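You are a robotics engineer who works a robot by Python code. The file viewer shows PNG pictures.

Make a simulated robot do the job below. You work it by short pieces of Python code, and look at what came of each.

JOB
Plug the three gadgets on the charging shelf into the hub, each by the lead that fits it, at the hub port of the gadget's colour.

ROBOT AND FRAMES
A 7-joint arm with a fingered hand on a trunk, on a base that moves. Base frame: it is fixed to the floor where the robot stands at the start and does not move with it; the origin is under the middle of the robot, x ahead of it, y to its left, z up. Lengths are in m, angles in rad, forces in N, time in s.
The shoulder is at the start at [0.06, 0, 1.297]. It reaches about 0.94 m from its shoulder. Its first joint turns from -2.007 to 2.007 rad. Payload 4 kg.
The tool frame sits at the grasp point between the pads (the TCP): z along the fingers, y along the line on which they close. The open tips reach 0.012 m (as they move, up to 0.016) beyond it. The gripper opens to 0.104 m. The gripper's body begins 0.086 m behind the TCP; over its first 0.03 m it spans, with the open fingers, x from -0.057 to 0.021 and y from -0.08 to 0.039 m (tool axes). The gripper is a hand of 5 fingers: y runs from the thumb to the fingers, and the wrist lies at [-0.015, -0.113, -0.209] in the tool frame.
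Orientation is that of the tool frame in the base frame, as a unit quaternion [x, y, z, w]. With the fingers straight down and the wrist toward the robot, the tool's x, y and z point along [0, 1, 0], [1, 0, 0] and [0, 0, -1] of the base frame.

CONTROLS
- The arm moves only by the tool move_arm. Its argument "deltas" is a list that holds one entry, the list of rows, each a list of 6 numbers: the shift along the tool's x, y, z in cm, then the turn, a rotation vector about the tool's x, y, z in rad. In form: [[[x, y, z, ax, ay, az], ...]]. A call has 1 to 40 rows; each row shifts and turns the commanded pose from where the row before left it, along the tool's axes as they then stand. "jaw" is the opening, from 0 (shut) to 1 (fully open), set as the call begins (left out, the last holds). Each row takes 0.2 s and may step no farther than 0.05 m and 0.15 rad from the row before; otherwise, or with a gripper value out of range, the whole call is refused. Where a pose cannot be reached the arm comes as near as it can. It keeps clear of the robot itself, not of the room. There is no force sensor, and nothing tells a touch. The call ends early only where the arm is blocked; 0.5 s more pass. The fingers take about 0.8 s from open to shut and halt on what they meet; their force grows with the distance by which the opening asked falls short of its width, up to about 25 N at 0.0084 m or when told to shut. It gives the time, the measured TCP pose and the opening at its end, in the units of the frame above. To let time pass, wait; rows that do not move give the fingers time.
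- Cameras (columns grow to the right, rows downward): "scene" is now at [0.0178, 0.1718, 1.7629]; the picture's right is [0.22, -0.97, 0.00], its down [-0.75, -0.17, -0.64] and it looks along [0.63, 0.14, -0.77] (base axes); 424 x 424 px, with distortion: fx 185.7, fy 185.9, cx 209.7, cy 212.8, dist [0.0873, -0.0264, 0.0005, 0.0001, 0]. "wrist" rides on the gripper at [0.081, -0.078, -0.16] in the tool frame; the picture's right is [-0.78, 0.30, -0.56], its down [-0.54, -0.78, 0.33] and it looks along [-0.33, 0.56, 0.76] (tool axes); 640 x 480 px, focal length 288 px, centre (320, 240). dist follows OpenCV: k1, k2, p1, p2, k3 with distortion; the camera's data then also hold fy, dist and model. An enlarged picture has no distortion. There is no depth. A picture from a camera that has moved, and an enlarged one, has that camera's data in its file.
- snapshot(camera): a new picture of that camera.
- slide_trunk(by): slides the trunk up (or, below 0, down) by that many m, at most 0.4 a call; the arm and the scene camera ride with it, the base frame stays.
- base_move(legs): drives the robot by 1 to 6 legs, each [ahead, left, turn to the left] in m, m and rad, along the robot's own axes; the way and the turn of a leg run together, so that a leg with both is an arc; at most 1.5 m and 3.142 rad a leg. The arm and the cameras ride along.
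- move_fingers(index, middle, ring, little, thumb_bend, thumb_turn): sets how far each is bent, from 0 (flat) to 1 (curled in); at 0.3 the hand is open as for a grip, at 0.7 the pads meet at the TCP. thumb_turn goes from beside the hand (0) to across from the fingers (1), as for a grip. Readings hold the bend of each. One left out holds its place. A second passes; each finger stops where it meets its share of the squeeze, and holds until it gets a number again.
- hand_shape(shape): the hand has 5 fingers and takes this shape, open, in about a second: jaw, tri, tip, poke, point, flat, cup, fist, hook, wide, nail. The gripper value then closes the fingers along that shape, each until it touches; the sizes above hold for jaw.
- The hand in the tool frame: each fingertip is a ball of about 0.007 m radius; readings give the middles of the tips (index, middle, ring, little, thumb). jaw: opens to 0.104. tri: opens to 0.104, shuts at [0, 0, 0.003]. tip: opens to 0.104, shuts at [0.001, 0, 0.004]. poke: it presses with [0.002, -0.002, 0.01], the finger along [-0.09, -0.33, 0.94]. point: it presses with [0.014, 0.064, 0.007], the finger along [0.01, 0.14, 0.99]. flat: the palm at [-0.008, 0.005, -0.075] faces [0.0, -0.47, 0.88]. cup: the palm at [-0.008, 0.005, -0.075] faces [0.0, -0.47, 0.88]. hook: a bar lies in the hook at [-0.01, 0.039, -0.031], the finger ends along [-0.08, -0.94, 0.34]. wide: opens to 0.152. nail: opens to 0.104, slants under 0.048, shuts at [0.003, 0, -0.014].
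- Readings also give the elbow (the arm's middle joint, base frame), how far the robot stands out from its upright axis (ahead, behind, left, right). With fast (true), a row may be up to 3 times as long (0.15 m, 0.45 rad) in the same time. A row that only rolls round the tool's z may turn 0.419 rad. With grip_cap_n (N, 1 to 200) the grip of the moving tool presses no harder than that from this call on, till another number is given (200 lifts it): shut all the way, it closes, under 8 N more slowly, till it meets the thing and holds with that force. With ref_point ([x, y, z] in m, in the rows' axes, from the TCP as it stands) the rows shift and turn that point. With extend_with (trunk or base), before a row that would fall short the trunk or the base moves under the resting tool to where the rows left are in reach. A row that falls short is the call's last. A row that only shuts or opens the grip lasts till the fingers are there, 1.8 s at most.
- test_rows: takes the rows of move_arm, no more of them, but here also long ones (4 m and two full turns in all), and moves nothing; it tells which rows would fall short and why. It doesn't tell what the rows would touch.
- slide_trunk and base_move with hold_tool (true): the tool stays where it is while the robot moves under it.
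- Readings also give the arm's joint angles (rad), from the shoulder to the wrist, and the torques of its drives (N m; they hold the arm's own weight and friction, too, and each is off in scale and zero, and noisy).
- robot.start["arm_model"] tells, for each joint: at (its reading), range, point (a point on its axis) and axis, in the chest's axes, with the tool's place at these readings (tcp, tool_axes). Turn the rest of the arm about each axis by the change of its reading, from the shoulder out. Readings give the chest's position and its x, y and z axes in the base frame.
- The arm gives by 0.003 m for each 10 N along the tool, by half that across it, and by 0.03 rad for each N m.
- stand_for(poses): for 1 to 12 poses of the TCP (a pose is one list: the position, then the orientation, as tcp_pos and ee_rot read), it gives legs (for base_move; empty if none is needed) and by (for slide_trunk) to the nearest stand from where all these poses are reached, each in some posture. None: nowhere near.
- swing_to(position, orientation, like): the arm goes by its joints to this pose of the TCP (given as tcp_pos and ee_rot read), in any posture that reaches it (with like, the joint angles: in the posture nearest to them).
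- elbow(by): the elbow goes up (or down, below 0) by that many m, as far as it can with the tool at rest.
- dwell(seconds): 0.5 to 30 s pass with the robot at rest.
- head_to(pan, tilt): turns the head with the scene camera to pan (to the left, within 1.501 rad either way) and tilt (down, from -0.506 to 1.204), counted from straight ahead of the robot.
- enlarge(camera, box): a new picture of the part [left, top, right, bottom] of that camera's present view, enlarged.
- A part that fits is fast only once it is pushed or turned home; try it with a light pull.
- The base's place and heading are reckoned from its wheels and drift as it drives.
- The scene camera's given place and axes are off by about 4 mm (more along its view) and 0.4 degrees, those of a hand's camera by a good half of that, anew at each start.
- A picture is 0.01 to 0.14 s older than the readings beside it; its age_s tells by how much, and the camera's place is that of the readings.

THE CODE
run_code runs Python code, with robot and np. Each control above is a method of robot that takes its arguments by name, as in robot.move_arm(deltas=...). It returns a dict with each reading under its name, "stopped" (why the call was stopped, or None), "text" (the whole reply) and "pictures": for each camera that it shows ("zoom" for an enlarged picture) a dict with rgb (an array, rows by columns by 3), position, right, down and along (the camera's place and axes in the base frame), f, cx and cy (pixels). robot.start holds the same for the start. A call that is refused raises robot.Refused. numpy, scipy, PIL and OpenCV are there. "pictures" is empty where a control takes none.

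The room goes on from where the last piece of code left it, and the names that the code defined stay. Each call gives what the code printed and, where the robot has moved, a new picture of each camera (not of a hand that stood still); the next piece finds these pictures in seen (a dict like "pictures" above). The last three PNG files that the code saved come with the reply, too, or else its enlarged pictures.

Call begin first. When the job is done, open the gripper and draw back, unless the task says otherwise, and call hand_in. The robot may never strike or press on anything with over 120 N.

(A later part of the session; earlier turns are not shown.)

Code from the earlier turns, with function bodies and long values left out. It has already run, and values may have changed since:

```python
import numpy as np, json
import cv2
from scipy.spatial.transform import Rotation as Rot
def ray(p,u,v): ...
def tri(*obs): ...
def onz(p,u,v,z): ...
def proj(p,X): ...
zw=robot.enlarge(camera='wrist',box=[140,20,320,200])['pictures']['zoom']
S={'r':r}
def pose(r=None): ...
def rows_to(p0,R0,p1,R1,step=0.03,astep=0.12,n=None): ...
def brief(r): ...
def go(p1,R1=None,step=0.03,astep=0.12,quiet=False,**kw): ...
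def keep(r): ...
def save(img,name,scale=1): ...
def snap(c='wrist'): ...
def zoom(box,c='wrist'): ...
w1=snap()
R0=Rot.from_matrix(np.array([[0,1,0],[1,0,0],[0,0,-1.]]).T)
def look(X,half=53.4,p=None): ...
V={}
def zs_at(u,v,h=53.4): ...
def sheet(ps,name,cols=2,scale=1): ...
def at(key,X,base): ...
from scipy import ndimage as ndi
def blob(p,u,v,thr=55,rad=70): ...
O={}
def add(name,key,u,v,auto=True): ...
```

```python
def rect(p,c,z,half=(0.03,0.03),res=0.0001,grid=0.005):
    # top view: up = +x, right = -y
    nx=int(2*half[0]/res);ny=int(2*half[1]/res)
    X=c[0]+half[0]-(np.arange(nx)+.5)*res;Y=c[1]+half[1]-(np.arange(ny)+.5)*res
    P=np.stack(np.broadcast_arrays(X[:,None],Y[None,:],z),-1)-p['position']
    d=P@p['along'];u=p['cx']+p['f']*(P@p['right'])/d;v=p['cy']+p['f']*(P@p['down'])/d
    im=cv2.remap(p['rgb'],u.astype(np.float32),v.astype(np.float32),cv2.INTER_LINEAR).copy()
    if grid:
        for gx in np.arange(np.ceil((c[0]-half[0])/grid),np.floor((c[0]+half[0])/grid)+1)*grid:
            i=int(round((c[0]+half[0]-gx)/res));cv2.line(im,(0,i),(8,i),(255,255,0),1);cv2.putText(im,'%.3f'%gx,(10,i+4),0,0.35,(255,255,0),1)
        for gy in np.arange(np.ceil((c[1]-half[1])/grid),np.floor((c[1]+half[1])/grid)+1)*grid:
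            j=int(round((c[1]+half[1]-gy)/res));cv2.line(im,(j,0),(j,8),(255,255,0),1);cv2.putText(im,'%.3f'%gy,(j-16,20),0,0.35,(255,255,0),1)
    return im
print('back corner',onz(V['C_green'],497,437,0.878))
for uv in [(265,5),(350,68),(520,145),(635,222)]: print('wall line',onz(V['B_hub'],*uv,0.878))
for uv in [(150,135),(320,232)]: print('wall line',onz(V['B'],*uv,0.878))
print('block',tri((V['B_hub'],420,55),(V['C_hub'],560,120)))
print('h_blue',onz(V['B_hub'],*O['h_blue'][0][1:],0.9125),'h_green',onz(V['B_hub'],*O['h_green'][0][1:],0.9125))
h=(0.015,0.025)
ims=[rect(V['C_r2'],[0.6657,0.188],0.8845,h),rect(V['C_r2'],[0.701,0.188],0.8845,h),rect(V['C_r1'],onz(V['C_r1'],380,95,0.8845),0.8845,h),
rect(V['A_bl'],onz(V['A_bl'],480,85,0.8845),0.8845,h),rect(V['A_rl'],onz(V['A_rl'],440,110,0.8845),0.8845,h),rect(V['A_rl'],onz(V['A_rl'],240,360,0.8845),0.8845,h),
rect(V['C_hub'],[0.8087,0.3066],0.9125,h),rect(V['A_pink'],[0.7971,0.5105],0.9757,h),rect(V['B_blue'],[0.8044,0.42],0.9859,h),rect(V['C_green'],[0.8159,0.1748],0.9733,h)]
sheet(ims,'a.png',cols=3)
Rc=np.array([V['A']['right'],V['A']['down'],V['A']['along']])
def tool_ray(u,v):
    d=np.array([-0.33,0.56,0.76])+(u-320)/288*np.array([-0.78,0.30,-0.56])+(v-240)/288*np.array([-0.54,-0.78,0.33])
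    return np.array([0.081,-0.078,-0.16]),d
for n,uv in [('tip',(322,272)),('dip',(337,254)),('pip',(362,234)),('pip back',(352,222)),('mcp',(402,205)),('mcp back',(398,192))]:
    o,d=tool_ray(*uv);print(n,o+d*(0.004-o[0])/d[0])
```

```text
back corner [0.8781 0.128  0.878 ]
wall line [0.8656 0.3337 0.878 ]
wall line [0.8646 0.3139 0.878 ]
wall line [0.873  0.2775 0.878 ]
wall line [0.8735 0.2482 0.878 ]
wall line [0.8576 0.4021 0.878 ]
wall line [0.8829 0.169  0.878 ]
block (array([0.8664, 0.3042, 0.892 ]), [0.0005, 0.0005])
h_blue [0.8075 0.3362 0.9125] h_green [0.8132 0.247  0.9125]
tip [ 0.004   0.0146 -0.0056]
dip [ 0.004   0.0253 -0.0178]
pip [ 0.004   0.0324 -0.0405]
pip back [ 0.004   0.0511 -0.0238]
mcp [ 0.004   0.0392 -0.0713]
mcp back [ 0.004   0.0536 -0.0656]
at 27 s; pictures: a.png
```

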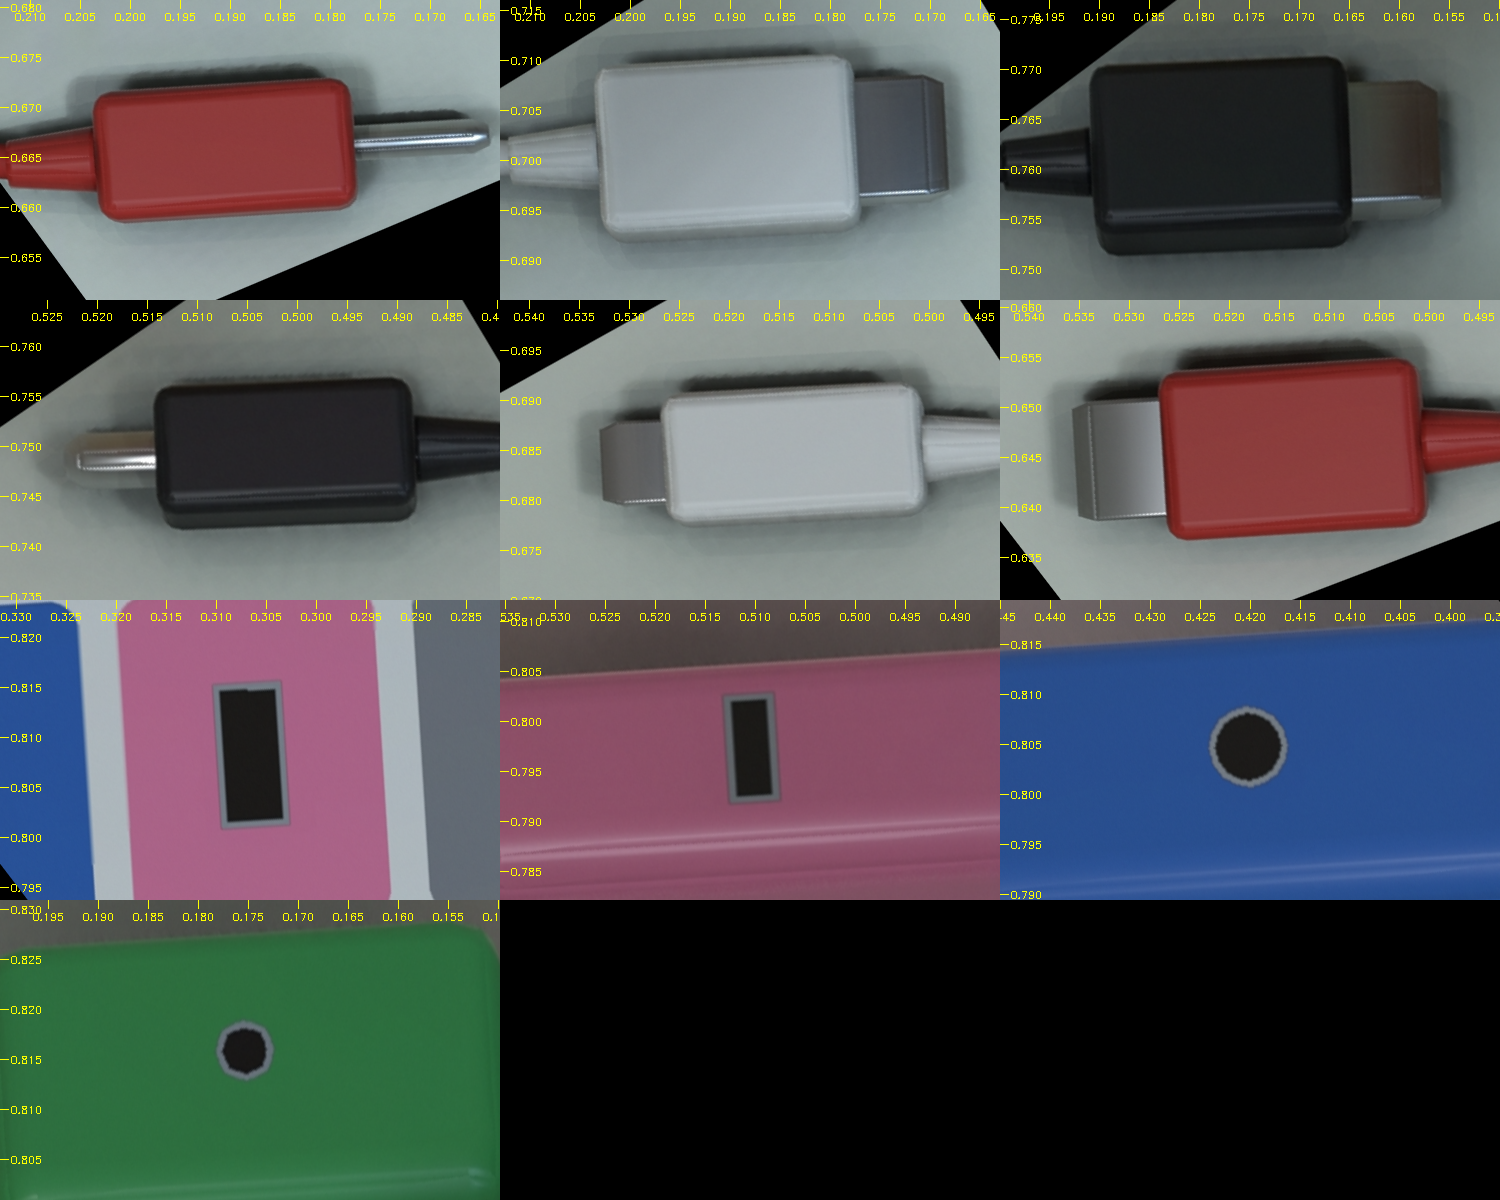

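```python
YAW=np.radians(3.4)
RS=Rot.from_rotvec([0,0,YAW])
def ori(lean=0,yaw=0,roll=0):
    # lean>0: fingers point toward tool +x side (body toward -x); yaw about vertical (deg, relative to shelf); roll about tool x
    return RS*Rot.from_rotvec([0,0,np.radians(yaw)])*R0*Rot.from_rotvec([np.radians(roll),0,0])*Rot.from_rotvec([0,np.radians(lean),0])
P={'h_blue':np.array([0.8072,0.3364,0.9125]),'h_pink':np.array([0.8088,0.3066,0.9125]),'h_grey':np.array([0.8107,0.2768,0.9125]),'h_green':np.array([0.8126,0.247,0.9125]),
's_blue':np.array([0.8044,0.4201,0.9859]),'s_pink':np.array([0.7971,0.5105,0.9757]),'s_green':np.array([0.8159,0.1748,0.9733])}
CAL=[]
def detect(z,X,w=45):
    u,v=proj(z,X)
    g=z['rgb'].astype(float).max(2)
    lab,n=ndi.label(g<50)
    best=None
    for l,sl in enumerate(ndi.find_objects(lab),1):
        if sl[0].start==0 or sl[1].start==0 or sl[0].stop==480 or sl[1].stop==640: continue
        m=lab[sl]==l
        if m.sum()<150 or m.sum()>12000: continue
        ys,xs=np.nonzero(ndi.binary_fill_holes(m));c=np.array([xs.mean()+sl[1].start,ys.mean()+sl[0].start])
        d=np.hypot(*(c-[u,v]))
        if d<w and (best is None or d<best[0]): best=(d,c,m.sum())
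    return best
def calview():
    p=snap();r=S['r'];obs={}
    for n,X in P.items():
        u,v=proj(p,X)
        if not(12<u<628 and 12<v<468): continue
        if u>285 and v>185: continue
        z=zs_at(u,v);b=detect(z,X)
        if b is not None: obs[n]=((b[1][0]-z['cx'])/z['f'],(b[1][1]-z['cy'])/z['f'])
    CAL.append(dict(cam=p,r=r,obs=obs))
    tp,R=pose(r)
    print(len(obs),'cam in tool',R.inv().apply(p['position']-tp)*1000,R.inv().apply(p['along']))
calview()
for pos,o in [([0.72,0.16,1.03],ori()),([0.74,0.20,1.04],ori(-20)),([0.72,0.25,1.05],ori(-40)),([0.72,0.16,1.04],ori(20)),([0.70,0.22,1.04],ori(0,-35)),([0.70,0.28,1.04],ori(0,-70)),([0.70,0.28,1.05],ori(0,-40,20)),([0.70,0.20,1.05],ori(0,20,0)),([0.70,0.30,1.07],ori(0,0,0)),([0.76,0.25,1.07],ori(0,0,-15))]:
    r=go(pos,o,quiet=True)
    if r['stopped']: print(r['stopped']);break
    p,R=pose();print('err',(p-pos)*1000,np.degrees((R*o.inv()).as_rotvec()),r['chest position'])
    calview()
```

```text
5 cam in tool [  81.6233  -76.23   -158.0096] [-0.3331  0.5562  0.7614]
err [-0.3  1.8 -1.5] [-0.0882  0.2405  0.0027] [0.1438, 0.2698, 1.297]
4 cam in tool [  79.6643  -76.9751 -158.9746] [-0.3339  0.5541  0.7626]
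err [0.9 0.  0.4] [ 0.1304 -0.0295  0.1427] [0.1442, 0.2705, 1.2959]
4 cam in tool [  80.8894  -77.2529 -157.8443] [-0.3355  0.5562  0.7604]
err [-0.2  0.3  1.1] [ 0.0356 -0.2959 -0.1861] [0.1434, 0.2713, 1.2975]
4 cam in tool [  81.7315  -77.9158 -159.2443] [-0.3348  0.5574  0.7597]
err [ 0.9 -1.1 -1.4] [-0.2125  0.1068  0.1572] [0.1447, 0.269, 1.2965]
5 cam in tool [  79.4147  -75.8562 -160.6403] [-0.3337  0.5544  0.7624]
err [0.4 1.5 1.7] [ 0.4003  0.2237 -0.0904] [0.144, 0.2704, 1.2968]
4 cam in tool [  81.0391  -78.139  -157.643 ] [-0.3351  0.5589  0.7586]
err [-0.5 -0.1 -0.6] [-0.271   0.178  -0.0832] [0.1442, 0.2708, 1.2967]
5 cam in tool [  80.7541  -77.9503 -159.4268] [-0.3332  0.5574  0.7605]
err [-0.2  0.4 -0.5] [-0.3046 -0.1897  0.1693] [0.1442, 0.2701, 1.2972]
6 cam in tool [  80.0342  -76.2962 -160.0435] [-0.3338  0.5547  0.7622]
err [-1.2 -0.7  0. ] [ 0.3501 -0.0929  0.1729] [0.1437, 0.2688, 1.2981]
4 cam in tool [  78.9957  -76.869  -157.413 ] [-0.3358  0.5553  0.7608]
err [ 1.9 -0.8 -0.5] [ 0.0048 -0.1621 -0.4001] [0.1435, 0.2697, 1.2961]
4 cam in tool [  80.1547  -77.0643 -157.9246] [-0.3365  0.5549  0.7609]
err [0.9 0.  0.6] [0.0994 0.28   0.1313] [0.1441, 0.269, 1.2989]
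5 cam in tool [  80.7555  -77.7348 -159.6414] [-0.334   0.5552  0.7617]
at 45 s; pictures: scene, wrist, 116_zoom.png, 117_zoom.png, 118_zoom.png
```

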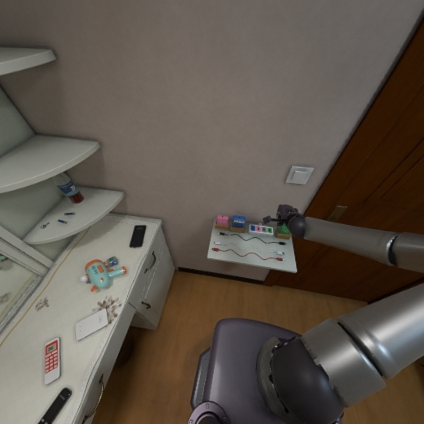

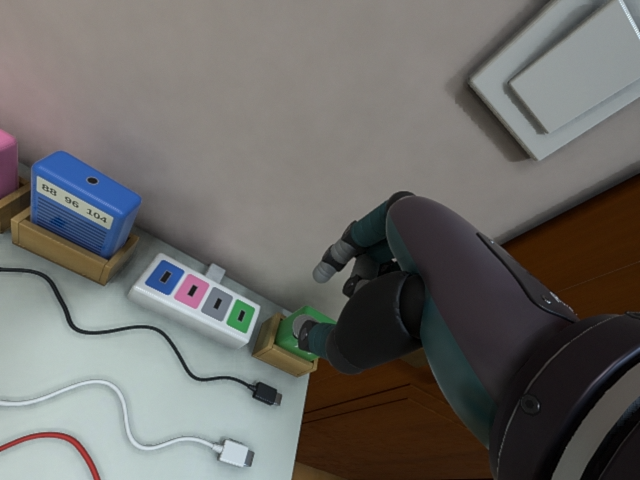

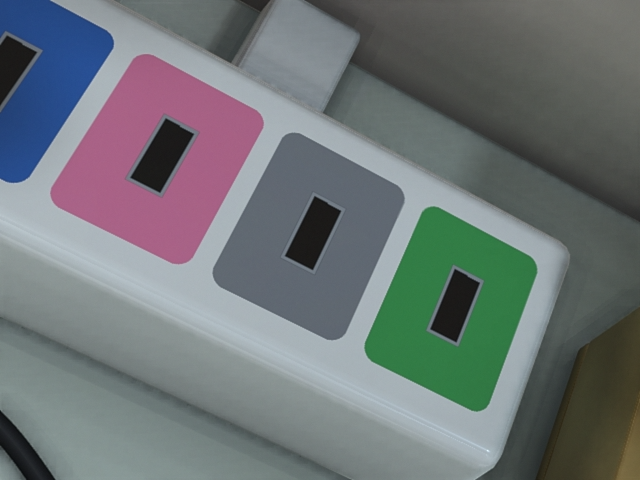

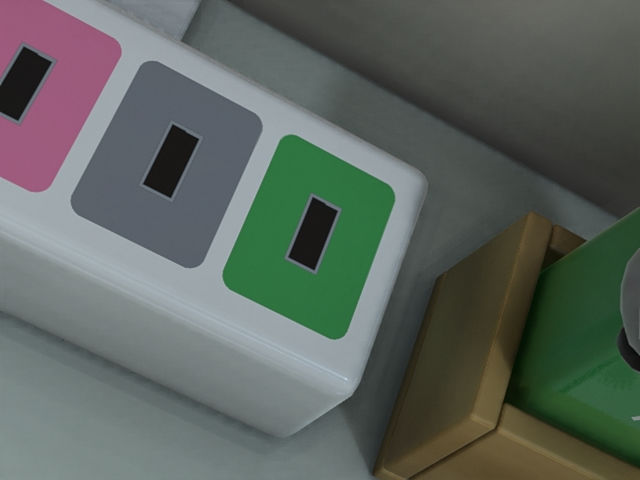

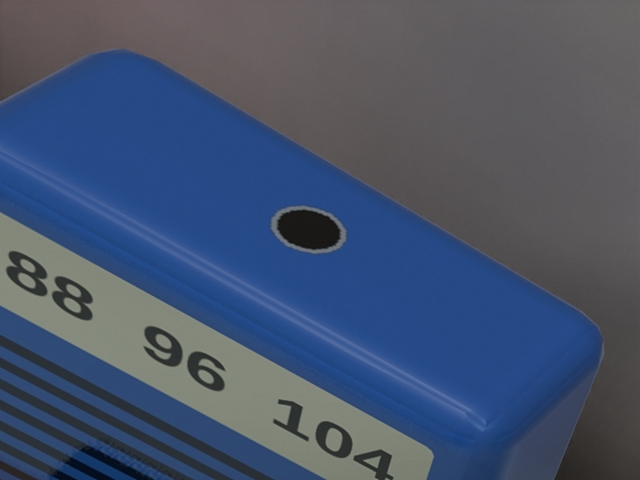

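```python
from scipy.optimize import least_squares
def camRT(p):
    M=np.array([p['right'],p['down'],p['along']]).T
    return np.array(p['position']),Rot.from_matrix(M)
ts=[];Rs=[]
for c in CAL:
    tp,R=pose(c['r']);cp,cR=camRT(c['cam']);ts.append(R.inv().apply(cp-tp));Rs.append((R.inv()*cR).as_quat())
T_C=np.mean(ts,0);R_C=Rot.from_quat(Rs).mean();print(T_C,R_C.as_matrix().T)
names=[n for n in P if sum(n in c['obs'] for c in CAL)>=2]
print({n:sum(n in c['obs'] for c in CAL) for n in P})
def ba(src):
    def f(x):
        res=[]
        for c in CAL:
            if src=='cam': cp,cR=camRT(c['cam'])
            else:
                tp,R=pose(c['r']);cp=tp+R.apply(T_C);cR=R*R_C
            cp=cp+cR.apply(x[:3]);cR=cR*Rot.from_rotvec(x[3:6])
            for n,uv in c['obs'].items():
                if n not in names: continue
                i=names.index(n);q=cR.inv().apply(x[6+3*i:9+3*i]-cp)
                res+=list((q[:2]/q[2]-uv)*q[2]*1000)
        return np.array(res+list(x[:3]/0.0025*0.2)+list(x[3:6]/0.004*0.2))
    x0=np.concatenate([np.zeros(6)]+[P[n] for n in names])
    s=least_squares(f,x0);print(src,'rms mm',np.sqrt(np.mean(s.fun[:-6]**2)),s.x[:3]*1000,np.degrees(s.x[3:6]))
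    for i,n in enumerate(names): print('  ',n,s.x[6+3*i:9+3*i])
    return s
s1=ba('cam');s2=ba('tcp')
print(s1.fun.round(2))
```

```text
[ 0.0805 -0.0771 -0.1588] [[-0.7761  0.2956 -0.557 ]
 [-0.5346 -0.7769  0.3325]
 [-0.3345  0.5559  0.761 ]]
{'h_blue': 11, 'h_pink': 11, 'h_grey': 10, 'h_green': 9, 's_blue': 5, 's_pink': 1, 's_green': 3}
cam rms mm 0.49932676637166284 [-1.1069 -2.5749 -2.1738] [-0.0835 -0.044  -0.0471]
   h_blue [0.8078 0.3406 0.9108]
   h_pink [0.8096 0.3105 0.9109]
   h_grey [0.8115 0.2805 0.9109]
   h_green [0.8134 0.2505 0.9112]
   s_blue [0.8034 0.424  0.9875]
   s_green [0.8177 0.1781 0.9735]
tcp rms mm 0.3750761320016321 [-1.2227  0.5638 -6.0985] [0.2809 0.1148 0.5092]
   h_blue [0.8074 0.3417 0.9126]
   h_pink [0.8092 0.3115 0.9125]
   h_grey [0.811  0.2812 0.9123]
   h_green [0.8128 0.2509 0.9123]
   s_blue [0.8023 0.4251 0.9905]
   s_green [0.8169 0.1768 0.974 ]
[ 0.18  0.68  0.23  0.68  0.31  0.62  0.38  0.52  0.31 -0.19  0.4  -0.95  0.35 -1.02  0.32 -1.11  0.31 -1.22 -0.35 -0.92 -0.22 -0.77 -0.13 -0.7   0.03 -0.65
 -0.18  0.9  -0.24  0.82 -0.28  0.65 -0.23  0.58 -0.54  0.41 -0.59  0.36 -0.65  0.26 -0.71  0.13 -0.19  0.69  0.31 -0.09  0.35 -0.04  0.31  0.01  0.32  0.02
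 -0.15 -0.35 -0.2  -0.25 -0.36 -0.2  -0.39 -0.19 -0.26  0.01  0.15  0.26  0.12  0.31  0.02  0.23  0.01  0.21  0.27  0.01  0.02  0.4   0.35 -0.55  0.37 -0.48
  0.42 -0.45  0.67 -0.83 -0.34 -0.65 -0.26 -0.69 -0.42 -0.85  0.    0.96  0.01  0.92 -0.04  0.81  0.03  0.71  0.12  0.96 -0.09 -0.21 -0.17 -0.07 -0.04 -0.04]
at 45 s; pictures: none, as the robot has not moved
```

```python
tg=[([0.72,0.16,1.03],ori()),([0.74,0.20,1.04],ori(-20)),([0.72,0.25,1.05],ori(-40)),([0.72,0.16,1.04],ori(20)),([0.70,0.22,1.04],ori(0,-35)),([0.70,0.28,1.04],ori(0,-70)),([0.70,0.28,1.05],ori(0,-40,20)),([0.70,0.20,1.05],ori(0,20,0)),([0.70,0.30,1.07],ori(0,0,0)),([0.76,0.25,1.07],ori(0,0,-15))]
def chain(p,R):
    out=[(p,R)]
    for k,(tp,tR) in enumerate(tg):
        mp,mR=pose(CAL[k]['r'])
        p=p+R.apply(mR.inv().apply(np.array(tp)-mp));R=R*(mR.inv()*tR);out.append((p,R))
    return out
def fch(x):
    p,R=pose(CAL[0]['r']);ch=chain(p+x[:3],Rot.from_rotvec(x[3:6])*R);res=[]
    for (cp,cR),c in zip(ch,CAL):
        mp,mR=pose(c['r']);res+=list((mp-cp)*1000)+list((mR*cR.inv()).as_rotvec()*300)
    return np.array(res)
s=least_squares(fch,np.zeros(6));print(s.fun.reshape(-1,6).round(2),s.fun.reshape(-1,6).std(0))
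p,R=pose(CAL[0]['r']);CH=chain(p+s.x[:3],Rot.from_rotvec(s.x[3:6])*R)
def ba2(poses):
    def f(x):
        res=[]
        for (tp,R),c in zip(poses,CAL):
            cp=tp+R.apply(T_C+x[:3]);cR=R*R_C*Rot.from_rotvec(x[3:6])
            for n,uv in c['obs'].items():
                if n not in names: continue
                i=names.index(n);q=cR.inv().apply(x[6+3*i:9+3*i]-cp)
                res+=list((q[:2]/q[2]-uv)*q[2]*1000)
        return np.array(res+list(x[:3]/0.0025*0.2)+list(x[3:6]/0.004*0.2))
    x0=np.concatenate([np.zeros(6)]+[P[n] for n in names])
    s=least_squares(f,x0);print('rms mm',np.sqrt(np.mean(s.fun[:-6]**2)),s.x[:3]*1000,np.degrees(s.x[3:6]))
    for i,n in enumerate(names): print('  ',n,s.x[6+3*i:9+3*i])
    return s
s3=ba2(CH)
```

```text
[[-0.69 -1.69  0.65 -0.03 -0.82 -0.14]
 [-1.03  0.11 -0.86 -0.49  0.44 -0.13]
 [-0.1   0.12 -0.55  0.19  0.29  0.62]
 [-0.39  0.37  0.6   0.37 -1.26 -0.35]
 [ 0.44 -0.72 -0.91 -0.74 -0.7   0.47]
 [ 0.75  0.75  0.59  1.36  0.47 -0.  ]
 [ 0.24  0.66  0.26 -0.06  1.4  -0.44]
 [ 0.09  1.06 -0.25 -1.66  0.4   0.44]
 [-0.99  0.36  0.2   0.18 -0.09  1.35]
 [ 0.45 -0.44 -0.24  0.2  -0.94 -0.75]
 [ 1.23 -0.59  0.51  0.72  0.53 -0.06]] [0.6895 0.7601 0.5622 0.7473 0.7704 0.5595]
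rms mm 0.5437933717098302 [ 5.2665 -1.1731 -2.7878] [-0.2345  0.4162 -0.0001]
   h_blue [0.8069 0.3403 0.9124]
   h_pink [0.8085 0.3103 0.9127]
   h_grey [0.8102 0.2804 0.9131]
   h_green [0.8119 0.2505 0.9134]
   s_blue [0.8025 0.4245 0.9885]
   s_green [0.8164 0.1784 0.975 ]
at 45 s; pictures: none, as the robot has not moved
```

```python
r=go([0.68,0.33,1.02],ori())
FT=[]
def tool2cam(X,dt=np.zeros(3),dr=np.zeros(3)):
    return (R_C*Rot.from_rotvec(dr)).inv().apply(np.array(X)-T_C-dt)
def ftview(idx):
    X=np.array(S['r']['fingertips'][idx]);q=tool2cam(X)
    u,v=320+288*q[0]/q[2],240+288*q[1]/q[2]
    z=zs_at(u,v);FT.append((idx,X,z));return z
def ftdraw(k,dt=np.zeros(3),dr=np.zeros(3),rad=0.007):
    idx,X,z=FT[k];q=tool2cam(X,dt,dr);im=z['rgb'].copy()
    a=np.cross(q,[0,1,0]);a/=np.linalg.norm(a);b=np.cross(q,a);b/=np.linalg.norm(b)
    for t in np.linspace(0,2*np.pi,40):
        w=q+rad*(np.cos(t)*a+np.sin(t)*b);cv2.circle(im,(int(round(z['cx']+z['f']*w[0]/w[2])),int(round(z['cy']+z['f']*w[1]/w[2]))),1,(255,255,0),-1)
    return im[120:360,200:440]
for j in [1.0,0.6,0.3,0.15]:
    r=keep(robot.move_arm(deltas=[[[0]*6]*4],jaw=j));ftview(0);ftview(4)
r=keep(robot.hand_shape(shape='nail'))
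for j in [0.3,0.15]:
    r=keep(robot.move_arm(deltas=[[[0]*6]*4],jaw=j));ftview(0);ftview(4)
sheet([ftdraw(k) for k in range(len(FT))],'a.png',cols=4,scale=1.5)
```

```text
t 46.7 tcp [0.68   0.3312 1.0201] q [0.686, 0.728, -0.001, 0.002] open 0.0248 stopped None
  err mm [0.  1.2 0.1] deg [-0.2405 -0.0882  0.0027]
at 58 s; pictures: scene, wrist, a.png
```

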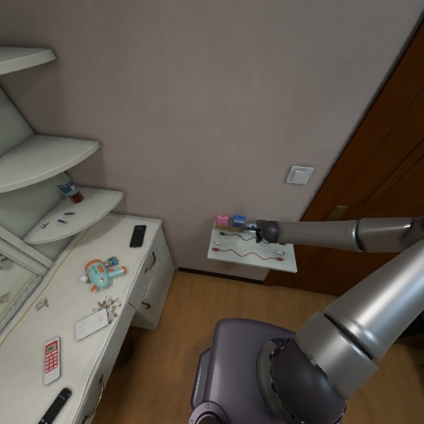

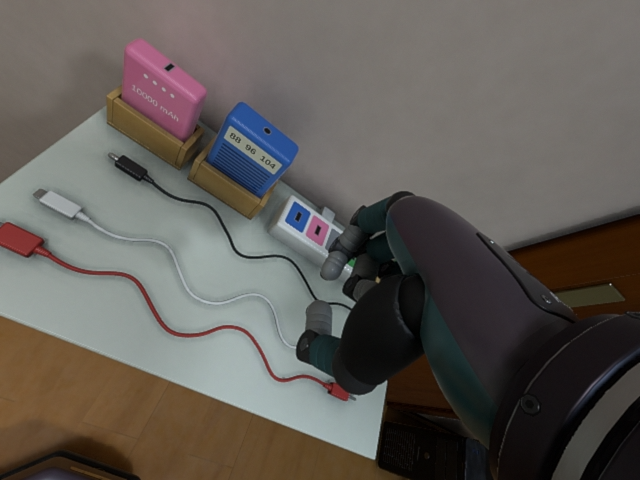

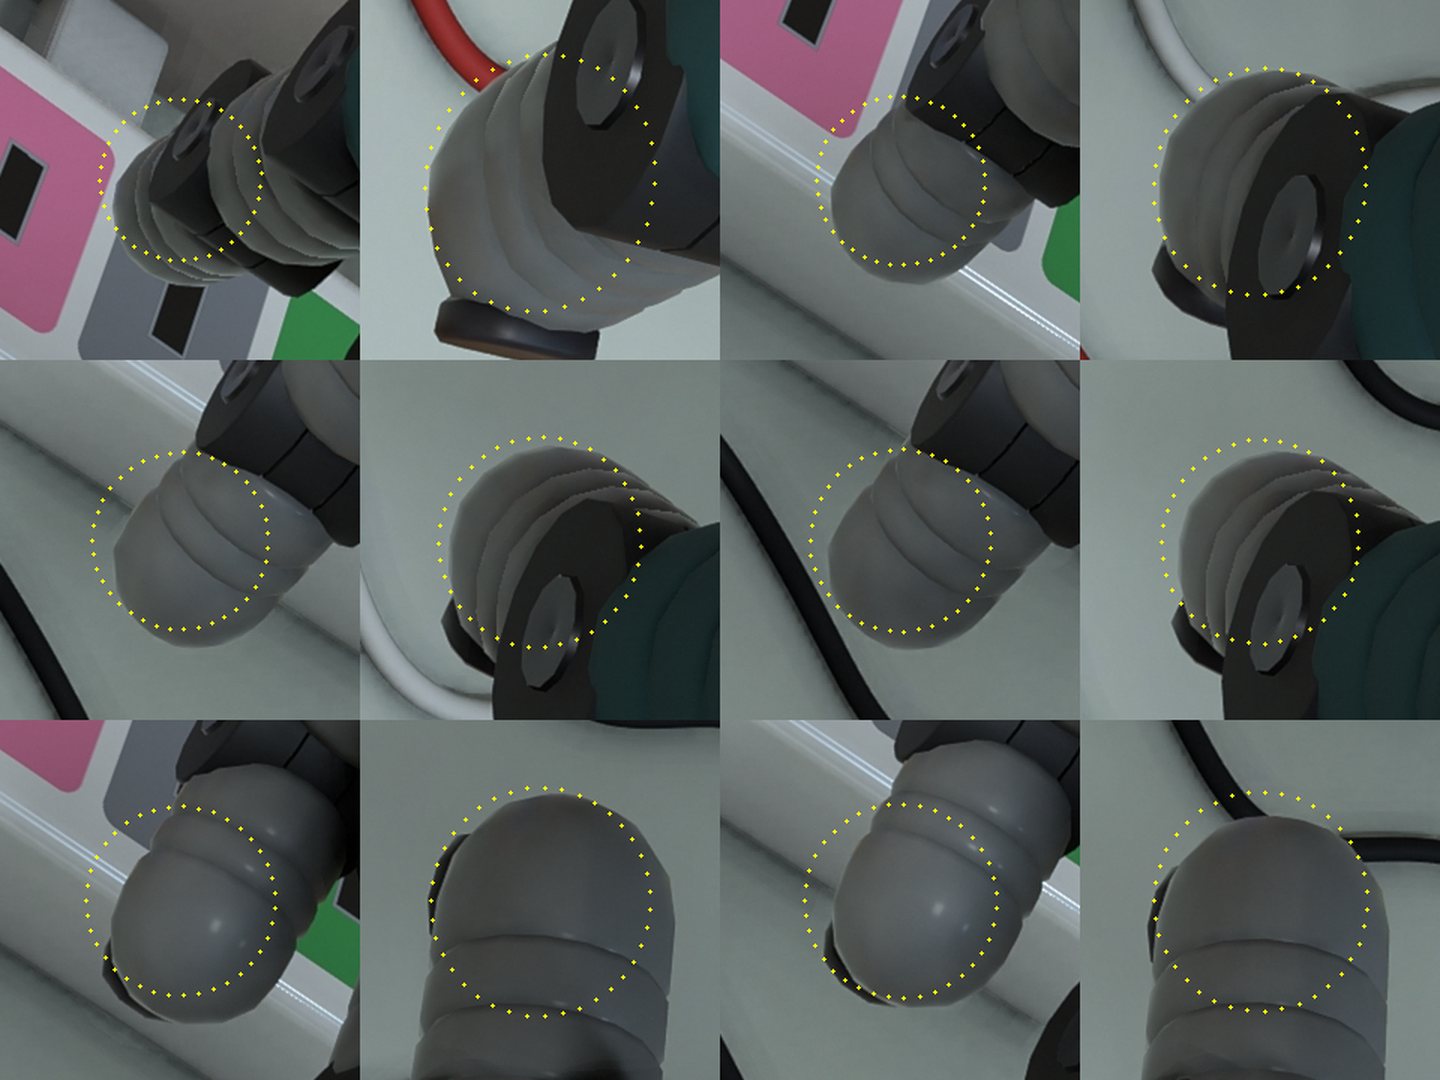

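```python
off=np.array([(15,25),(10,5),(12,20),(12,10),(18,22),(18,17),(15,22),(25,20),(22,28),(14,10),(24,15),(11,30)])/1.5
FO=[]
for (idx,X,z),o in zip(FT,off):
    q=tool2cam(X);FO.append((X,q[:2]/q[2]+o/z['f']))
def meanpose(r,cam):
    tp,R=pose(r);cp,cR=camRT(cam);R2=cR*R_C.inv()
    Rm=Rot.from_quat([R.as_quat(),R2.as_quat()]).mean()
    return (tp+cp-Rm.apply(T_C))/2,Rm
names=list(P)
extra={'s_pink':[('A_pink',None)]}
def ba3():
    nv=len(CAL);base=[meanpose(c['r'],c['cam']) for c in CAL]
    def f(x):
        res=[];dt,dr=x[:3],x[3:6];pts=x[6:27].reshape(7,3);dv=x[27:].reshape(nv,6)
        for (tp,R),c,d,ch in zip(base,CAL,dv,CH):
            tp=tp+d[:3];R=Rot.from_rotvec(d[3:])*R
            res+=list(d[:3]/0.0005)+list(d[3:]/0.0018)
            res+=list((tp-ch[0])/0.0008)+list((R*ch[1].inv()).as_rotvec()/0.004)
            cp=tp+R.apply(T_C+dt);cR=R*R_C*Rot.from_rotvec(dr)
            for n,uv in c['obs'].items():
                q=cR.inv().apply(pts[names.index(n)]-cp);res+=list((q[:2]/q[2]-uv)*1726/0.5)
        for X,uv in FO:
            q=tool2cam(X,dt,dr);res+=list((q[:2]/q[2]-uv)*q[2]/0.0005)
        res+=list(dt/0.0025)+list(dr/0.004)
        res+=list((pts-np.array([P[n] for n in names])).ravel()/0.01)
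        return np.array(res)
    x0=np.concatenate([np.zeros(6)]+[P[n] for n in names]+[np.zeros(6*nv)])
    s=least_squares(f,x0);C=np.linalg.inv(s.jac.T@s.jac)
    print('chi rms',np.sqrt(np.mean(s.fun**2)),s.x[:3]*1000,np.degrees(s.x[3:6]),np.sqrt(np.diag(C))[:6]*1000)
    for i,n in enumerate(names): print('  ',n,s.x[6+3*i:9+3*i],np.sqrt(np.diag(C))[6+3*i:9+3*i]*1000)
    for (tp,R),c,d,ch in zip(base,CAL,s.x[27:].reshape(nv,6),CH):
        t=tp+d[:3];print((t-ch[0])*1000,(t-pose(c['r'])[0])*1000,np.degrees((Rot.from_rotvec(d[3:])*R*ch[1].inv()).as_rotvec()))
    return s
s4=ba3()
```

```text
chi rms 0.4688995694009533 [ 2.7875 -0.1746 -2.5313] [-0.0516 -0.1111 -0.0737] [0.4429 0.375  0.463  1.7601 1.5813 1.6632]
   h_blue [0.8071 0.341  0.9115] [0.3647 0.3689 0.5591]
   h_pink [0.8089 0.3109 0.9115] [0.3418 0.3399 0.5334]
   h_grey [0.8108 0.2809 0.9115] [0.3308 0.3172 0.5193]
   h_green [0.8127 0.2509 0.9117] [0.3326 0.3018 0.5179]
   s_blue [0.8022 0.4242 0.9885] [0.4844 0.4634 0.6004]
   s_pink [0.7962 0.5141 0.977 ] [5.2508 4.0611 7.5256]
   s_green [0.8174 0.1779 0.9731] [0.3694 0.292  0.4619]
[-0.1751 -0.852   0.3397] [ 0.5153  0.8428 -0.309 ] [ 0.0548 -0.1438  0.0006]
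[-0.4336  0.0115 -0.7133] [ 0.6006 -0.0963  0.1433] [-0.0935  0.1101 -0.0085]
[-0.2667  0.5551 -0.3671] [-0.1658  0.4369  0.1824] [0.0779 0.0273 0.1259]
[-0.6445  0.7494 -0.0028] [-0.2495  0.3804 -0.6047] [ 0.0298 -0.1929  0.016 ]
[ 1.0584 -0.905  -0.3756] [ 0.6136 -0.1875  0.534 ] [-0.144  -0.1129  0.0874]
[0.4501 0.862  0.1673] [-0.2952  0.1086 -0.424 ] [ 0.1925 -0.0051 -0.0725]
[0.3941 0.7409 0.1208] [ 0.1509  0.0791 -0.1361] [-0.0165  0.2349  0.0021]
[-0.0184  0.1615  0.0142] [-0.1111 -0.9017  0.2596] [-0.2476  0.0965  0.0303]
[-0.3256 -0.6671 -0.0757] [ 0.6633 -1.0321 -0.2739] [ 0.001  -0.0206  0.1216]
[ 0.4522 -0.4944 -0.4137] [-0.0014 -0.054  -0.1714] [ 0.0016 -0.1694 -0.1651]
[ 0.0859 -0.3795  0.6215] [-1.1439  0.2062  0.115 ] [ 0.117   0.176  -0.0052]
at 58 s; pictures: none, as the robot has not moved
```

```python
DT,DR=s4.x[:3].copy(),s4.x[3:6].copy()
TC=T_C+DT;RC=R_C*Rot.from_rotvec(DR)
for i,n in enumerate(names): P[n]=s4.x[6+3*i:9+3*i].copy()
def rmean(Rs,w=None): return Rot.from_quat([R.as_quat() for R in Rs]).mean(w)
_rawsnap=lambda c='wrist': robot.snapshot(camera=c)['pictures'][c]
def measured():
    cam=_rawsnap();S['raw']=cam
    S['meas']=meanpose(S['r'],cam);return S['meas']
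S['cmd']=measured();S['est']=S['cmd']
def settle(contact=False,gain=0.2):
    mp,mR=measured();cp,cR=S['cmd']
    d=mp-cp;S['dev']=d
    if contact: S['est']=(mp,mR)
    else:
        S['cmd']=(cp+gain*d,Rot.from_rotvec(gain*(mR*cR.inv()).as_rotvec())*cR)
        S['est']=((mp+cp)/2,rmean([mR,cR]))
    return d
def path(ws,step=0.03,astep=0.12,contact=False,quiet=False,extra=0,**kw):
    cp,cR=S['cmd'];rows=[]
    for p1,R1 in ws:
        p1=cp if p1 is None else np.array(p1,float);R1=cR if R1 is None else R1
        rows+=rows_to(cp,cR,p1,R1,step,astep);cp,cR=p1,R1
    rows+=[[0.]*6]*extra
    for i in range(0,len(rows),40):
        r=keep(robot.move_arm(deltas=[rows[i:i+40]],**kw))
        if r['stopped']: break
    S['cmd']=(cp,cR)
    if r['stopped']:
        print('STOPPED',r['stopped'],r['text']);S['cmd']=measured();S['est']=S['cmd'];return r
    d=settle(contact)
    if not quiet or np.linalg.norm(d)>0.003: print('t',r['clock'],'at',S['meas'][0],'dev mm',(d*1000).round(1),'deg',np.degrees((S['meas'][1]*cR.inv()).as_rotvec()).round(1),'open',r['opening'])
    if np.linalg.norm(d)>0.01: print(r['text'])
    return r
def go(p1=None,R1=None,**kw): return path([(p1,R1)],**kw)
def rel(d,**kw): return go(S['cmd'][0]+np.array(d,float),**kw)
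def jaw(j,n=4,**kw):
    r=keep(robot.move_arm(deltas=[[[0.]*6]*n],jaw=j,**kw));return r
def fix(p,est=None):
    tp,R=est or S['est'];M=(R*RC).as_matrix();q=dict(p)
    q['position']=tp+R.apply(TC);q['right'],q['down'],q['along']=M[:,0],M[:,1],M[:,2];q['tool']=(tp,R);return q
def fixold(p):
    cp,cR=camRT(p);R=cR*R_C.inv();return fix(p,(cp-R.apply(T_C),R))
def wsnap(): return fix(_rawsnap())
def look(X,h=53.4):
    u,v=proj(fix(S['raw']),X);return fix(zs_at(u,v,h))
def test(ws,**kw):
    cp,cR=S['cmd'];rows=[]
    for p1,R1 in ws:
        rows+=rows_to(cp,cR,np.array(p1,float),R1,0.08,0.25);cp,cR=np.array(p1,float),R1
    print(robot.test_rows(deltas=[rows],**kw)['text'])
VF={k:fixold(v) for k,v in V.items()}
r=keep(robot.hand_shape(shape='poke'));print(r['fingertips'],r['bend'])
go([0.70,0.46,0.96],ori(0,0,0))
X=[0.75,0.505,0.882];V['D']=wsnap();V['D1']=look(X)
go([0.70,0.45,0.96],ori(-35,0,0))
V['E']=wsnap();V['E1']=look(X);V['E2']=look([0.685,0.517,0.882])
sheet([V['D1'],V['E1'],V['E2'],V['D']],'a.png')
```

```text
[[0.0027, -0.0006, 0.0032], [-0.0091, -0.0034, -0.0435], [-0.0245, -0.008, -0.0492], [-0.0375, -0.0093, -0.0549], [0.0139, 0.0022, -0.036]] [0.71, 0.91, 0.91, 0.92, 1.0, 0.88]
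t 61.4 at [0.6997 0.4608 0.9605] dev mm [-0.3  0.8  0.5] deg [ 0.2 -0.1 -0.1] open 0.0
t 63.2 at [0.7006 0.4504 0.9599] dev mm [ 0.6  0.4 -0.1] deg [ 0.2  0.  -0. ] open 0.0
at 63 s; pictures: scene, wrist, a.png
```

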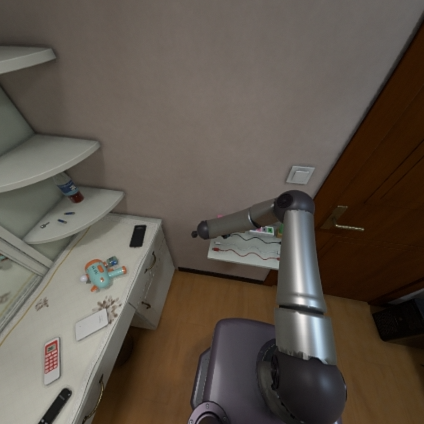

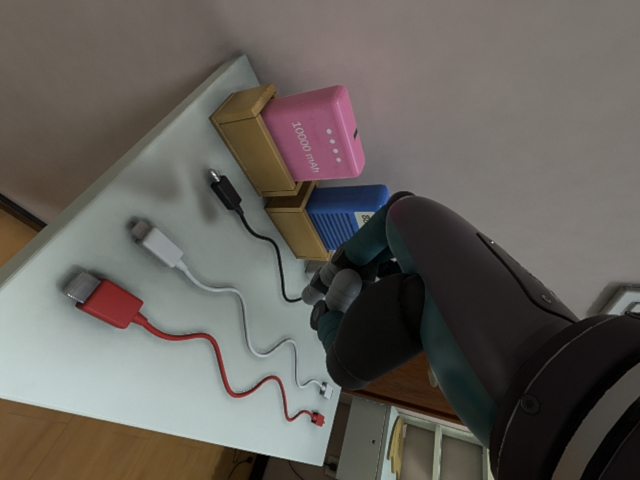

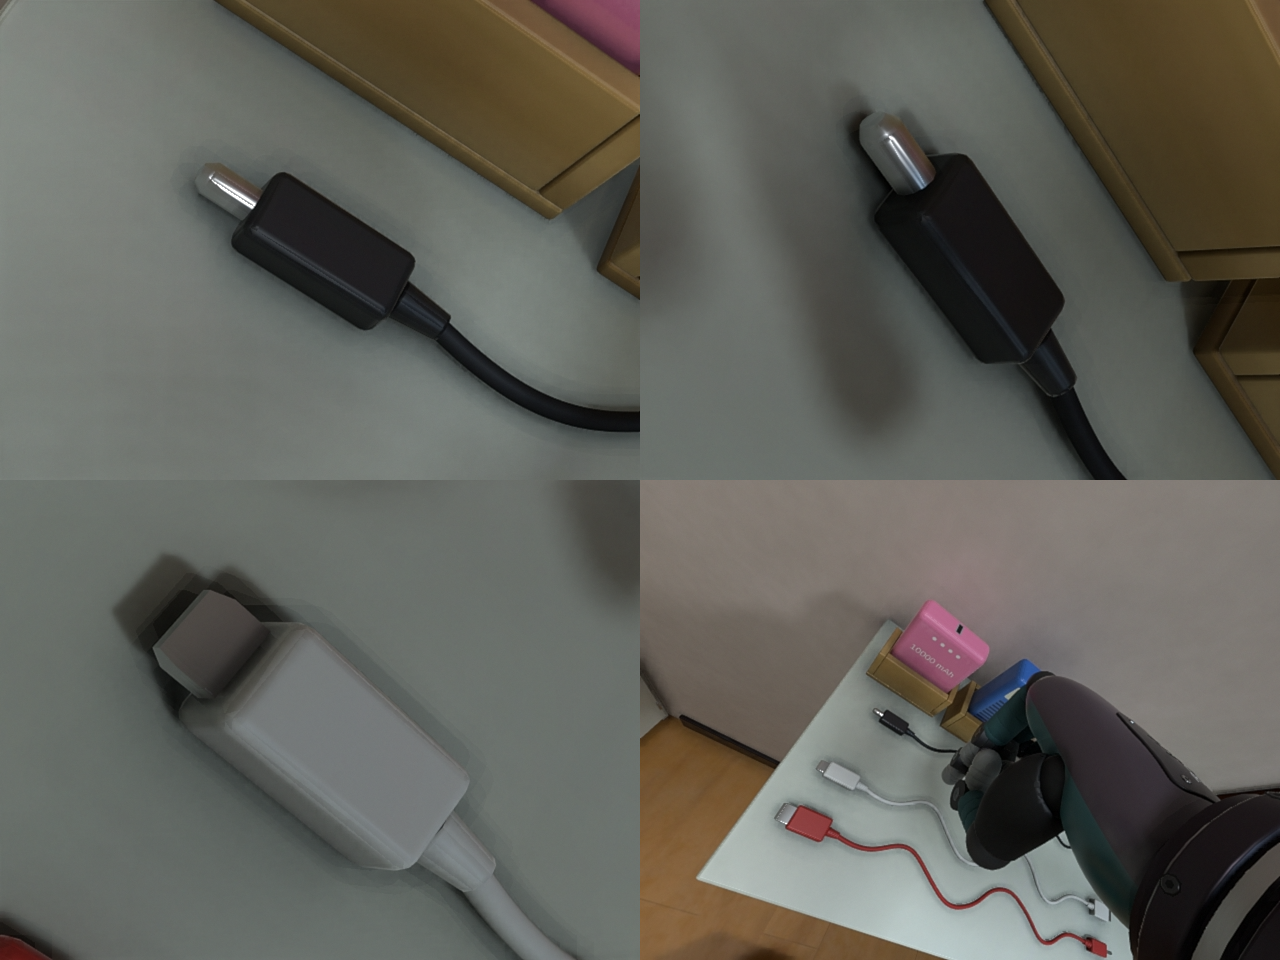

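```python
from scipy.spatial import ConvexHull
_s=np.array([[np.cos(a)*np.cos(b),np.sin(a)*np.cos(b),np.sin(b)] for a in np.linspace(0,np.pi/2,5) for b in np.linspace(0,np.pi/2,5)])
SG=np.array([[a,b,c] for a in(-1,1) for b in(-1,1) for c in(-1,1)])
def parts(m):
    L,W,T,r=m['L'],m['W'],m['T'],m.get('r',0.0013)
    body=np.concatenate([(np.array([L/2-r,W/2-r,T/2-r])+r*_s)*s for s in SG])
    bl,ch,cl=m['bl'],m.get('ch',0.0008),m.get('cl',0.0016)
    if 'd' in m:
        t=np.linspace(0,2*np.pi,24,endpoint=False);ring=lambda x,rr:np.c_[np.full(24,x),rr*np.cos(t),rr*np.sin(t)]
        blade=np.concatenate([ring(L/2,m['d']/2),ring(L/2+bl-cl,m['d']/2),ring(L/2+bl,m['d']/2-ch)])
    else:
        rc=lambda x,w,h:np.array([[x,a*w/2,b*h/2] for a in(-1,1) for b in(-1,1)])
        blade=np.concatenate([rc(L/2,m['bw'],m['bt']),rc(L/2+bl-cl,m['bw'],m['bt']),rc(L/2+bl,m['bw']-2*ch,m['bt']-2*ch)])
    t=np.linspace(0,2*np.pi,16,endpoint=False);ring2=lambda x,rr:np.c_[np.full(16,x),rr*np.cos(t),rr*np.sin(t)]
    sr=np.concatenate([ring2(-L/2,0.0031),ring2(-L/2-0.009,0.0022)])
    return [body,blade,sr]
def projN(p,X):
    q=X-p['position'];z=q@p['along']
    return np.c_[p['cx']+p['f']*(q@p['right'])/z,p['cy']+p['f']*(q@p['down'])/z]
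def hulls(p,m,c,R):
    out=[]
    for pt in parts(m):
        uv=projN(p,c+R.apply(pt));out.append(ConvexHull(uv))
    return out
def sd(h,pts): return (pts@h.equations[:,:2].T+h.equations[:,2]).max(1)
def samples(h,sp=4):
    v=h.points[h.vertices];v=np.vstack([v,v[:1]]);d=np.r_[0,np.cumsum(np.linalg.norm(np.diff(v,axis=0),axis=1))]
    s=np.arange(0,d[-1],sp);pts=np.c_[np.interp(s,d,v[:,0]),np.interp(s,d,v[:,1])]
    k=(pts@h.equations[:,:2].T+h.equations[:,2]).argmax(1)
    return pts,h.equations[k,:2]
def edges(p,m,c,R,w=6,mask=None,thr=2.0,use=(0,1)):
    hs=hulls(p,m,c,R);im=cv2.GaussianBlur(p['rgb'].astype(np.float32),(0,0),0.8);out=[]
    for i in use:
        pts,n=samples(hs[i]);ok=(pts[:,0]>w)&(pts[:,0]<639-w)&(pts[:,1]>w)&(pts[:,1]<479-w)
        for j in range(3):
            if j!=i: ok&=sd(hs[j],pts)>2
        if mask is not None: ok&=mask(pts)
        pts,n=pts[ok],n[ok]
        if len(pts)==0: continue
        t=np.arange(-w,w+.01,0.25);Q=pts[:,None]+t[None,:,None]*n[:,None]
        I=cv2.remap(im,Q[...,0].astype(np.float32),Q[...,1].astype(np.float32),cv2.INTER_LINEAR)
        g=np.linalg.norm(I[:,4:]-I[:,:-4],axis=2)/1.73;tt=t[2:-2];k=(g*np.exp(-0.5*(tt/(w*0.9))**2)).argmax(1);gm=g[np.arange(len(k)),k]
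        good=(gm>thr)&(k>0)&(k<len(tt)-1)
        out.append((i,(pts+tt[k][:,None]*n)[good]))
    return out
def draw(p,m,c,R,E=None,gain=1.0):
    im=np.clip(p['rgb']*gain,0,255).astype(np.uint8).copy()
    for h in hulls(p,m,c,R):
        for q in samples(h,5)[0]: cv2.circle(im,(int(round(q[0])),int(round(q[1]))),0,(255,255,0),-1)
    for i,pts in E or []:
        for q in pts: cv2.circle(im,(int(round(q[0])),int(round(q[1]))),0,(0,255,255),-1)
    return im
def fit(ps,m,c,R,dims=(),ws=(14,8,5,3,3),prior=None,shift=0.0,masks=None,use=(0,1),verbose=True):
    m=dict(m);c=np.array(c,float);nd=len(dims);ps=[dict(p) for p in ps];pos0=[p['position'].copy() for p in ps]
    x=np.r_[np.zeros(6),[m[d] for d in dims],np.zeros(3*len(ps) if shift else 0)];c0,R0_=c,R;m0=dict(m)
    def unpack(x):
        mm=dict(m0);mm.update(zip(dims,x[6:6+nd]))
        if shift:
            for k,p in enumerate(ps): p['position']=pos0[k]+x[6+nd+3*k:9+nd+3*k]
        return mm,c0+x[:3],R0_*Rot.from_rotvec(x[3:6])
    for w in ws:
        m,c,R=unpack(x);Es=[edges(p,m,c,R,w,masks[k] if masks else None,use=use) for k,p in enumerate(ps)]
        def f(x):
            mm,cc,RR=unpack(x);res=[]
            for p,E in zip(ps,Es):
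                hs=hulls(p,mm,cc,RR)
                for i,pts in E:
                    d=sd(hs[i],pts);s=max(w/5,0.7);res.append(np.sign(d)*s*np.sqrt(np.log1p((d/s)**2))*0.6)
            if prior: res.append(np.atleast_1d(prior(cc,RR,mm)))
            res.append(x[:3]/0.02);res.append(x[3:6]/0.5);res.append((x[6:6+nd]-[m0[d] for d in dims])/0.001)
            if shift: res.append(x[6+nd:]/shift)
            return np.concatenate(res)
        s=least_squares(f,x,x_scale=np.r_[[1e-3]*3,[0.03]*3,[1e-3]*(len(x)-6)],diff_step=None,max_nfev=25);x=s.x
    m,c,R=unpack(x)
    if verbose: print('fit c',c,'axis',R.apply([1,0,0]),'wdir',R.apply([0,1,0]),{d:round(m[d]*1000,2) for d in dims},'rms',np.sqrt(np.mean(s.fun**2)).round(2),'n',len(s.fun))
    return m,c,R,[draw(p,m,c,R,E) for p,E in zip(ps,Es)]
M={'kB':dict(L=.026,W=.0125,T=.010,d=.0055,bl=.0095),'rP':dict(L=.026,W=.0125,T=.010,d=.0035,bl=.014),'wC':dict(L=.026,W=.0125,T=.010,bw=.0083,bt=.0025,bl=.0067),
'A':dict(L=.026,W=.0165,T=.010,bw=.012,bt=.0045,bl=.009)}
flat=lambda az:Rot.from_rotvec([0,0,np.radians(az)])
print(tri((V['D1'],322,250),(V['E1'],330,258)))
c=tri((V['D1'],322,250),(V['E1'],330,258))[0]
lying=lambda c,R,m:R.apply([0,0,1])[:2]/0.01
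m,c,R,ims=fit([V['D1'],V['E1'],VF['A_bl']],M['kB'],c,flat(93.4),dims=('L','W','T','d','bl','r','ch','cl') if M['kB'].update(r=.0013,ch=.0008,cl=.0016) is None else (),shift=0.0007,prior=lying)
sheet(ims,'a.png')
```

```text
(array([0.7469, 0.5044, 0.8854]), [0.0, 0.0])
fit c [0.748  0.5038 0.8846] axis [-0.0393  0.9992 -0.0056] wdir [-0.9992 -0.0393  0.0018] {'L': np.float64(25.74), 'W': np.float64(12.77), 'T': np.float64(8.83), 'd': np.float64(5.46), 'bl': np.float64(9.24), 'r': np.float64(1.89), 'ch': np.float64(1.14), 'cl': np.float64(1.68)} rms 0.21 n 457
at 63 s; pictures: a.png
```

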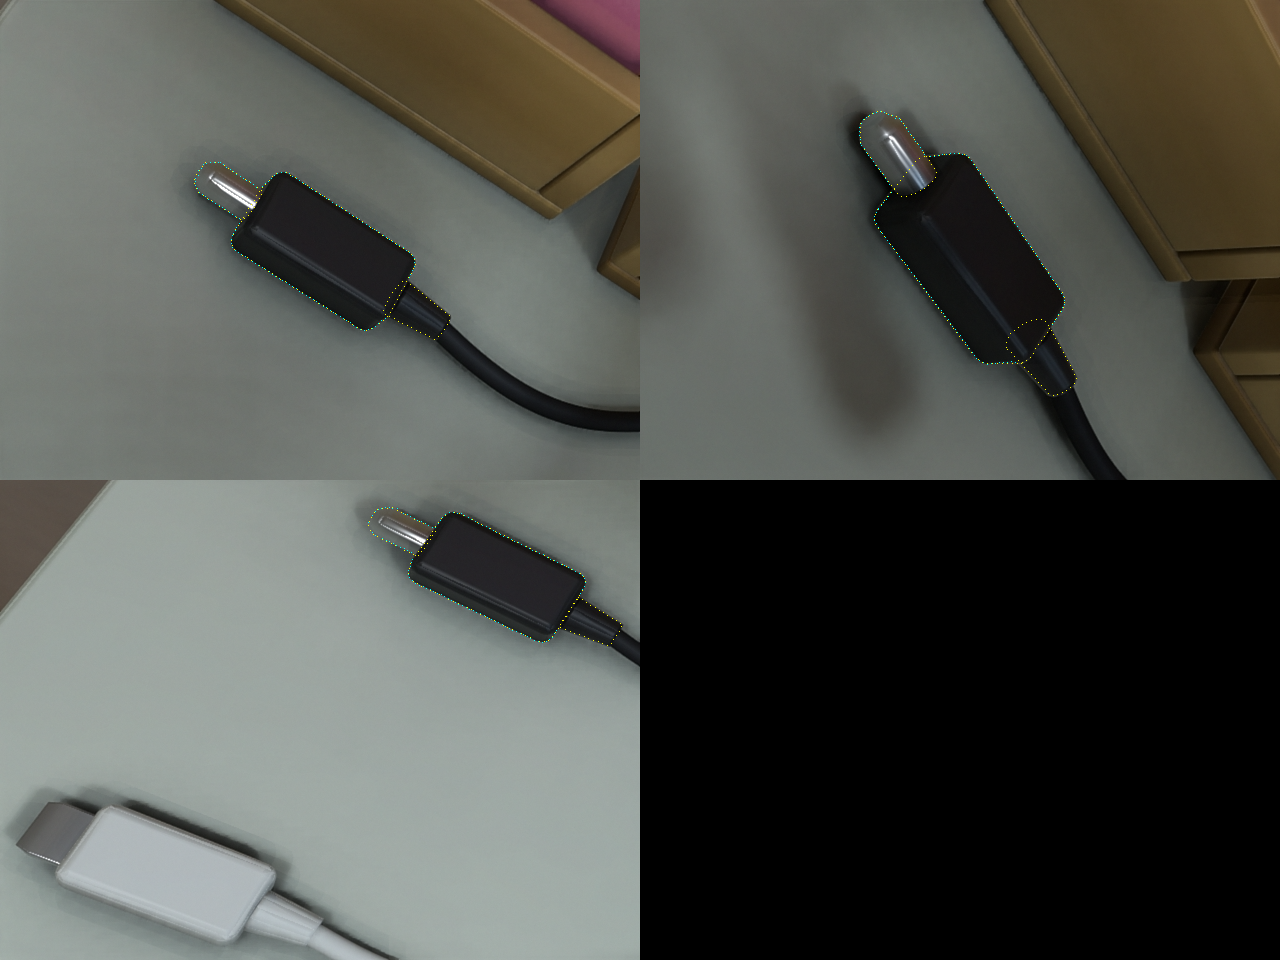

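```python
for k in M: M[k].update(T=.009,r=.0019,ch=.0008,cl=.0016)
M['kB'].update(W=.013,ch=.0011);M['rP'].update(W=.013);M['wC'].update(W=.013,ch=.0006);M['A'].update(W=.017)
PL={};out=[]
for name,mk,keys,uv,az in [('wC','wC',[V['E2'],VF['A_rl']],(330,270),93.4),('rA','A',[VF['A_rl']],(270,370),93.4),('wA','A',[VF['C_r2'],VF['A_r']],(398,120),-86.6),('rP','rP',[VF['C_r2'],VF['A_r']],(209,365),-86.6),('kA','A',[VF['C_r1']],(358,88),-86.6)]:
    c=onz(keys[0],*uv,0.884)
    pr=lying if len(keys)>1 else (lambda c,R,m:np.r_[lying(c,R,m),(m['L']-.026)/.00005])
    dims=('L','W','T','bl')+(('d',) if mk=='rP' else ('bw','bt'))
    m,c,R,ims=fit(keys,M[mk],c,flat(az),dims=dims,shift=0.0007,prior=pr,ws=(8,5,3,3));PL[name]=(c,R);out+=ims
sheet(out,'a.png',cols=3,scale=0.8)
print('holder corner',tri((V['D1'],551,217),(V['E1'],538,281)))
print('shelf corner',tri((V['D'],57,398),(V['E'],0,290)),tri((V['D'],250,140),(V['E'],243,55)))
print('pink sock',tri((V['D'],320,149),(V['E'],356,133),(VF['A_pink'],*O['s_pink'][0][1:])))
```

```text
fit c [0.6828 0.5152 0.8839] axis [-0.0522  0.9986 -0.0069] wdir [-0.9986 -0.0522  0.0021] {'L': np.float64(26.29), 'W': np.float64(12.87), 'T': np.float64(8.55), 'bl': np.float64(6.35), 'bw': np.float64(8.32), 'bt': np.float64(2.55)} rms 0.28 n 335
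fit c [0.6449 0.5174 0.8785] axis [-0.063  0.998  0.   ] wdir [-0.998  -0.063   0.0012] {'L': np.float64(26.0), 'W': np.float64(17.34), 'T': np.float64(8.94), 'bl': np.float64(9.16), 'bw': np.float64(12.18), 'bt': np.float64(4.51)} rms 0.2 n 209
fit c [0.7008 0.1933 0.8842] axis [ 0.0504 -0.9987  0.002 ] wdir [0.9987 0.0504 0.0008] {'L': np.float64(25.8), 'W': np.float64(16.68), 'T': np.float64(10.12), 'bl': np.float64(9.08), 'bw': np.float64(11.71), 'bt': np.float64(4.71)} rms 0.31 n 295
fit c [0.665  0.1935 0.8852] axis [ 0.0625 -0.998  -0.0006] wdir [ 0.998   0.0625 -0.0032] {'L': np.float64(25.64), 'W': np.float64(12.97), 'T': np.float64(8.85), 'bl': np.float64(13.76), 'd': np.float64(3.48)} rms 0.2 n 326
fit c [0.7624 0.181  0.8818] axis [ 0.0413 -0.9991  0.    ] wdir [ 0.9991  0.0413 -0.0001] {'L': np.float64(26.0), 'W': np.float64(16.93), 'T': np.float64(8.89), 'bl': np.float64(9.12), 'bw': np.float64(12.06), 'bt': np.float64(4.47)} rms 0.14 n 169
holder corner (array([0.7772, 0.4751, 0.8853]), [0.0002, 0.0002])
shelf corner (array([0.6106, 0.5563, 0.9125]), [0.0155, 0.0155]) (array([0.8552, 0.566 , 0.8737]), [0.0, 0.0])
pink sock (array([0.7963, 0.5132, 0.9773]), [0.0006, 0.0003, 0.0006])
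at 63 s; pictures: a.png
```

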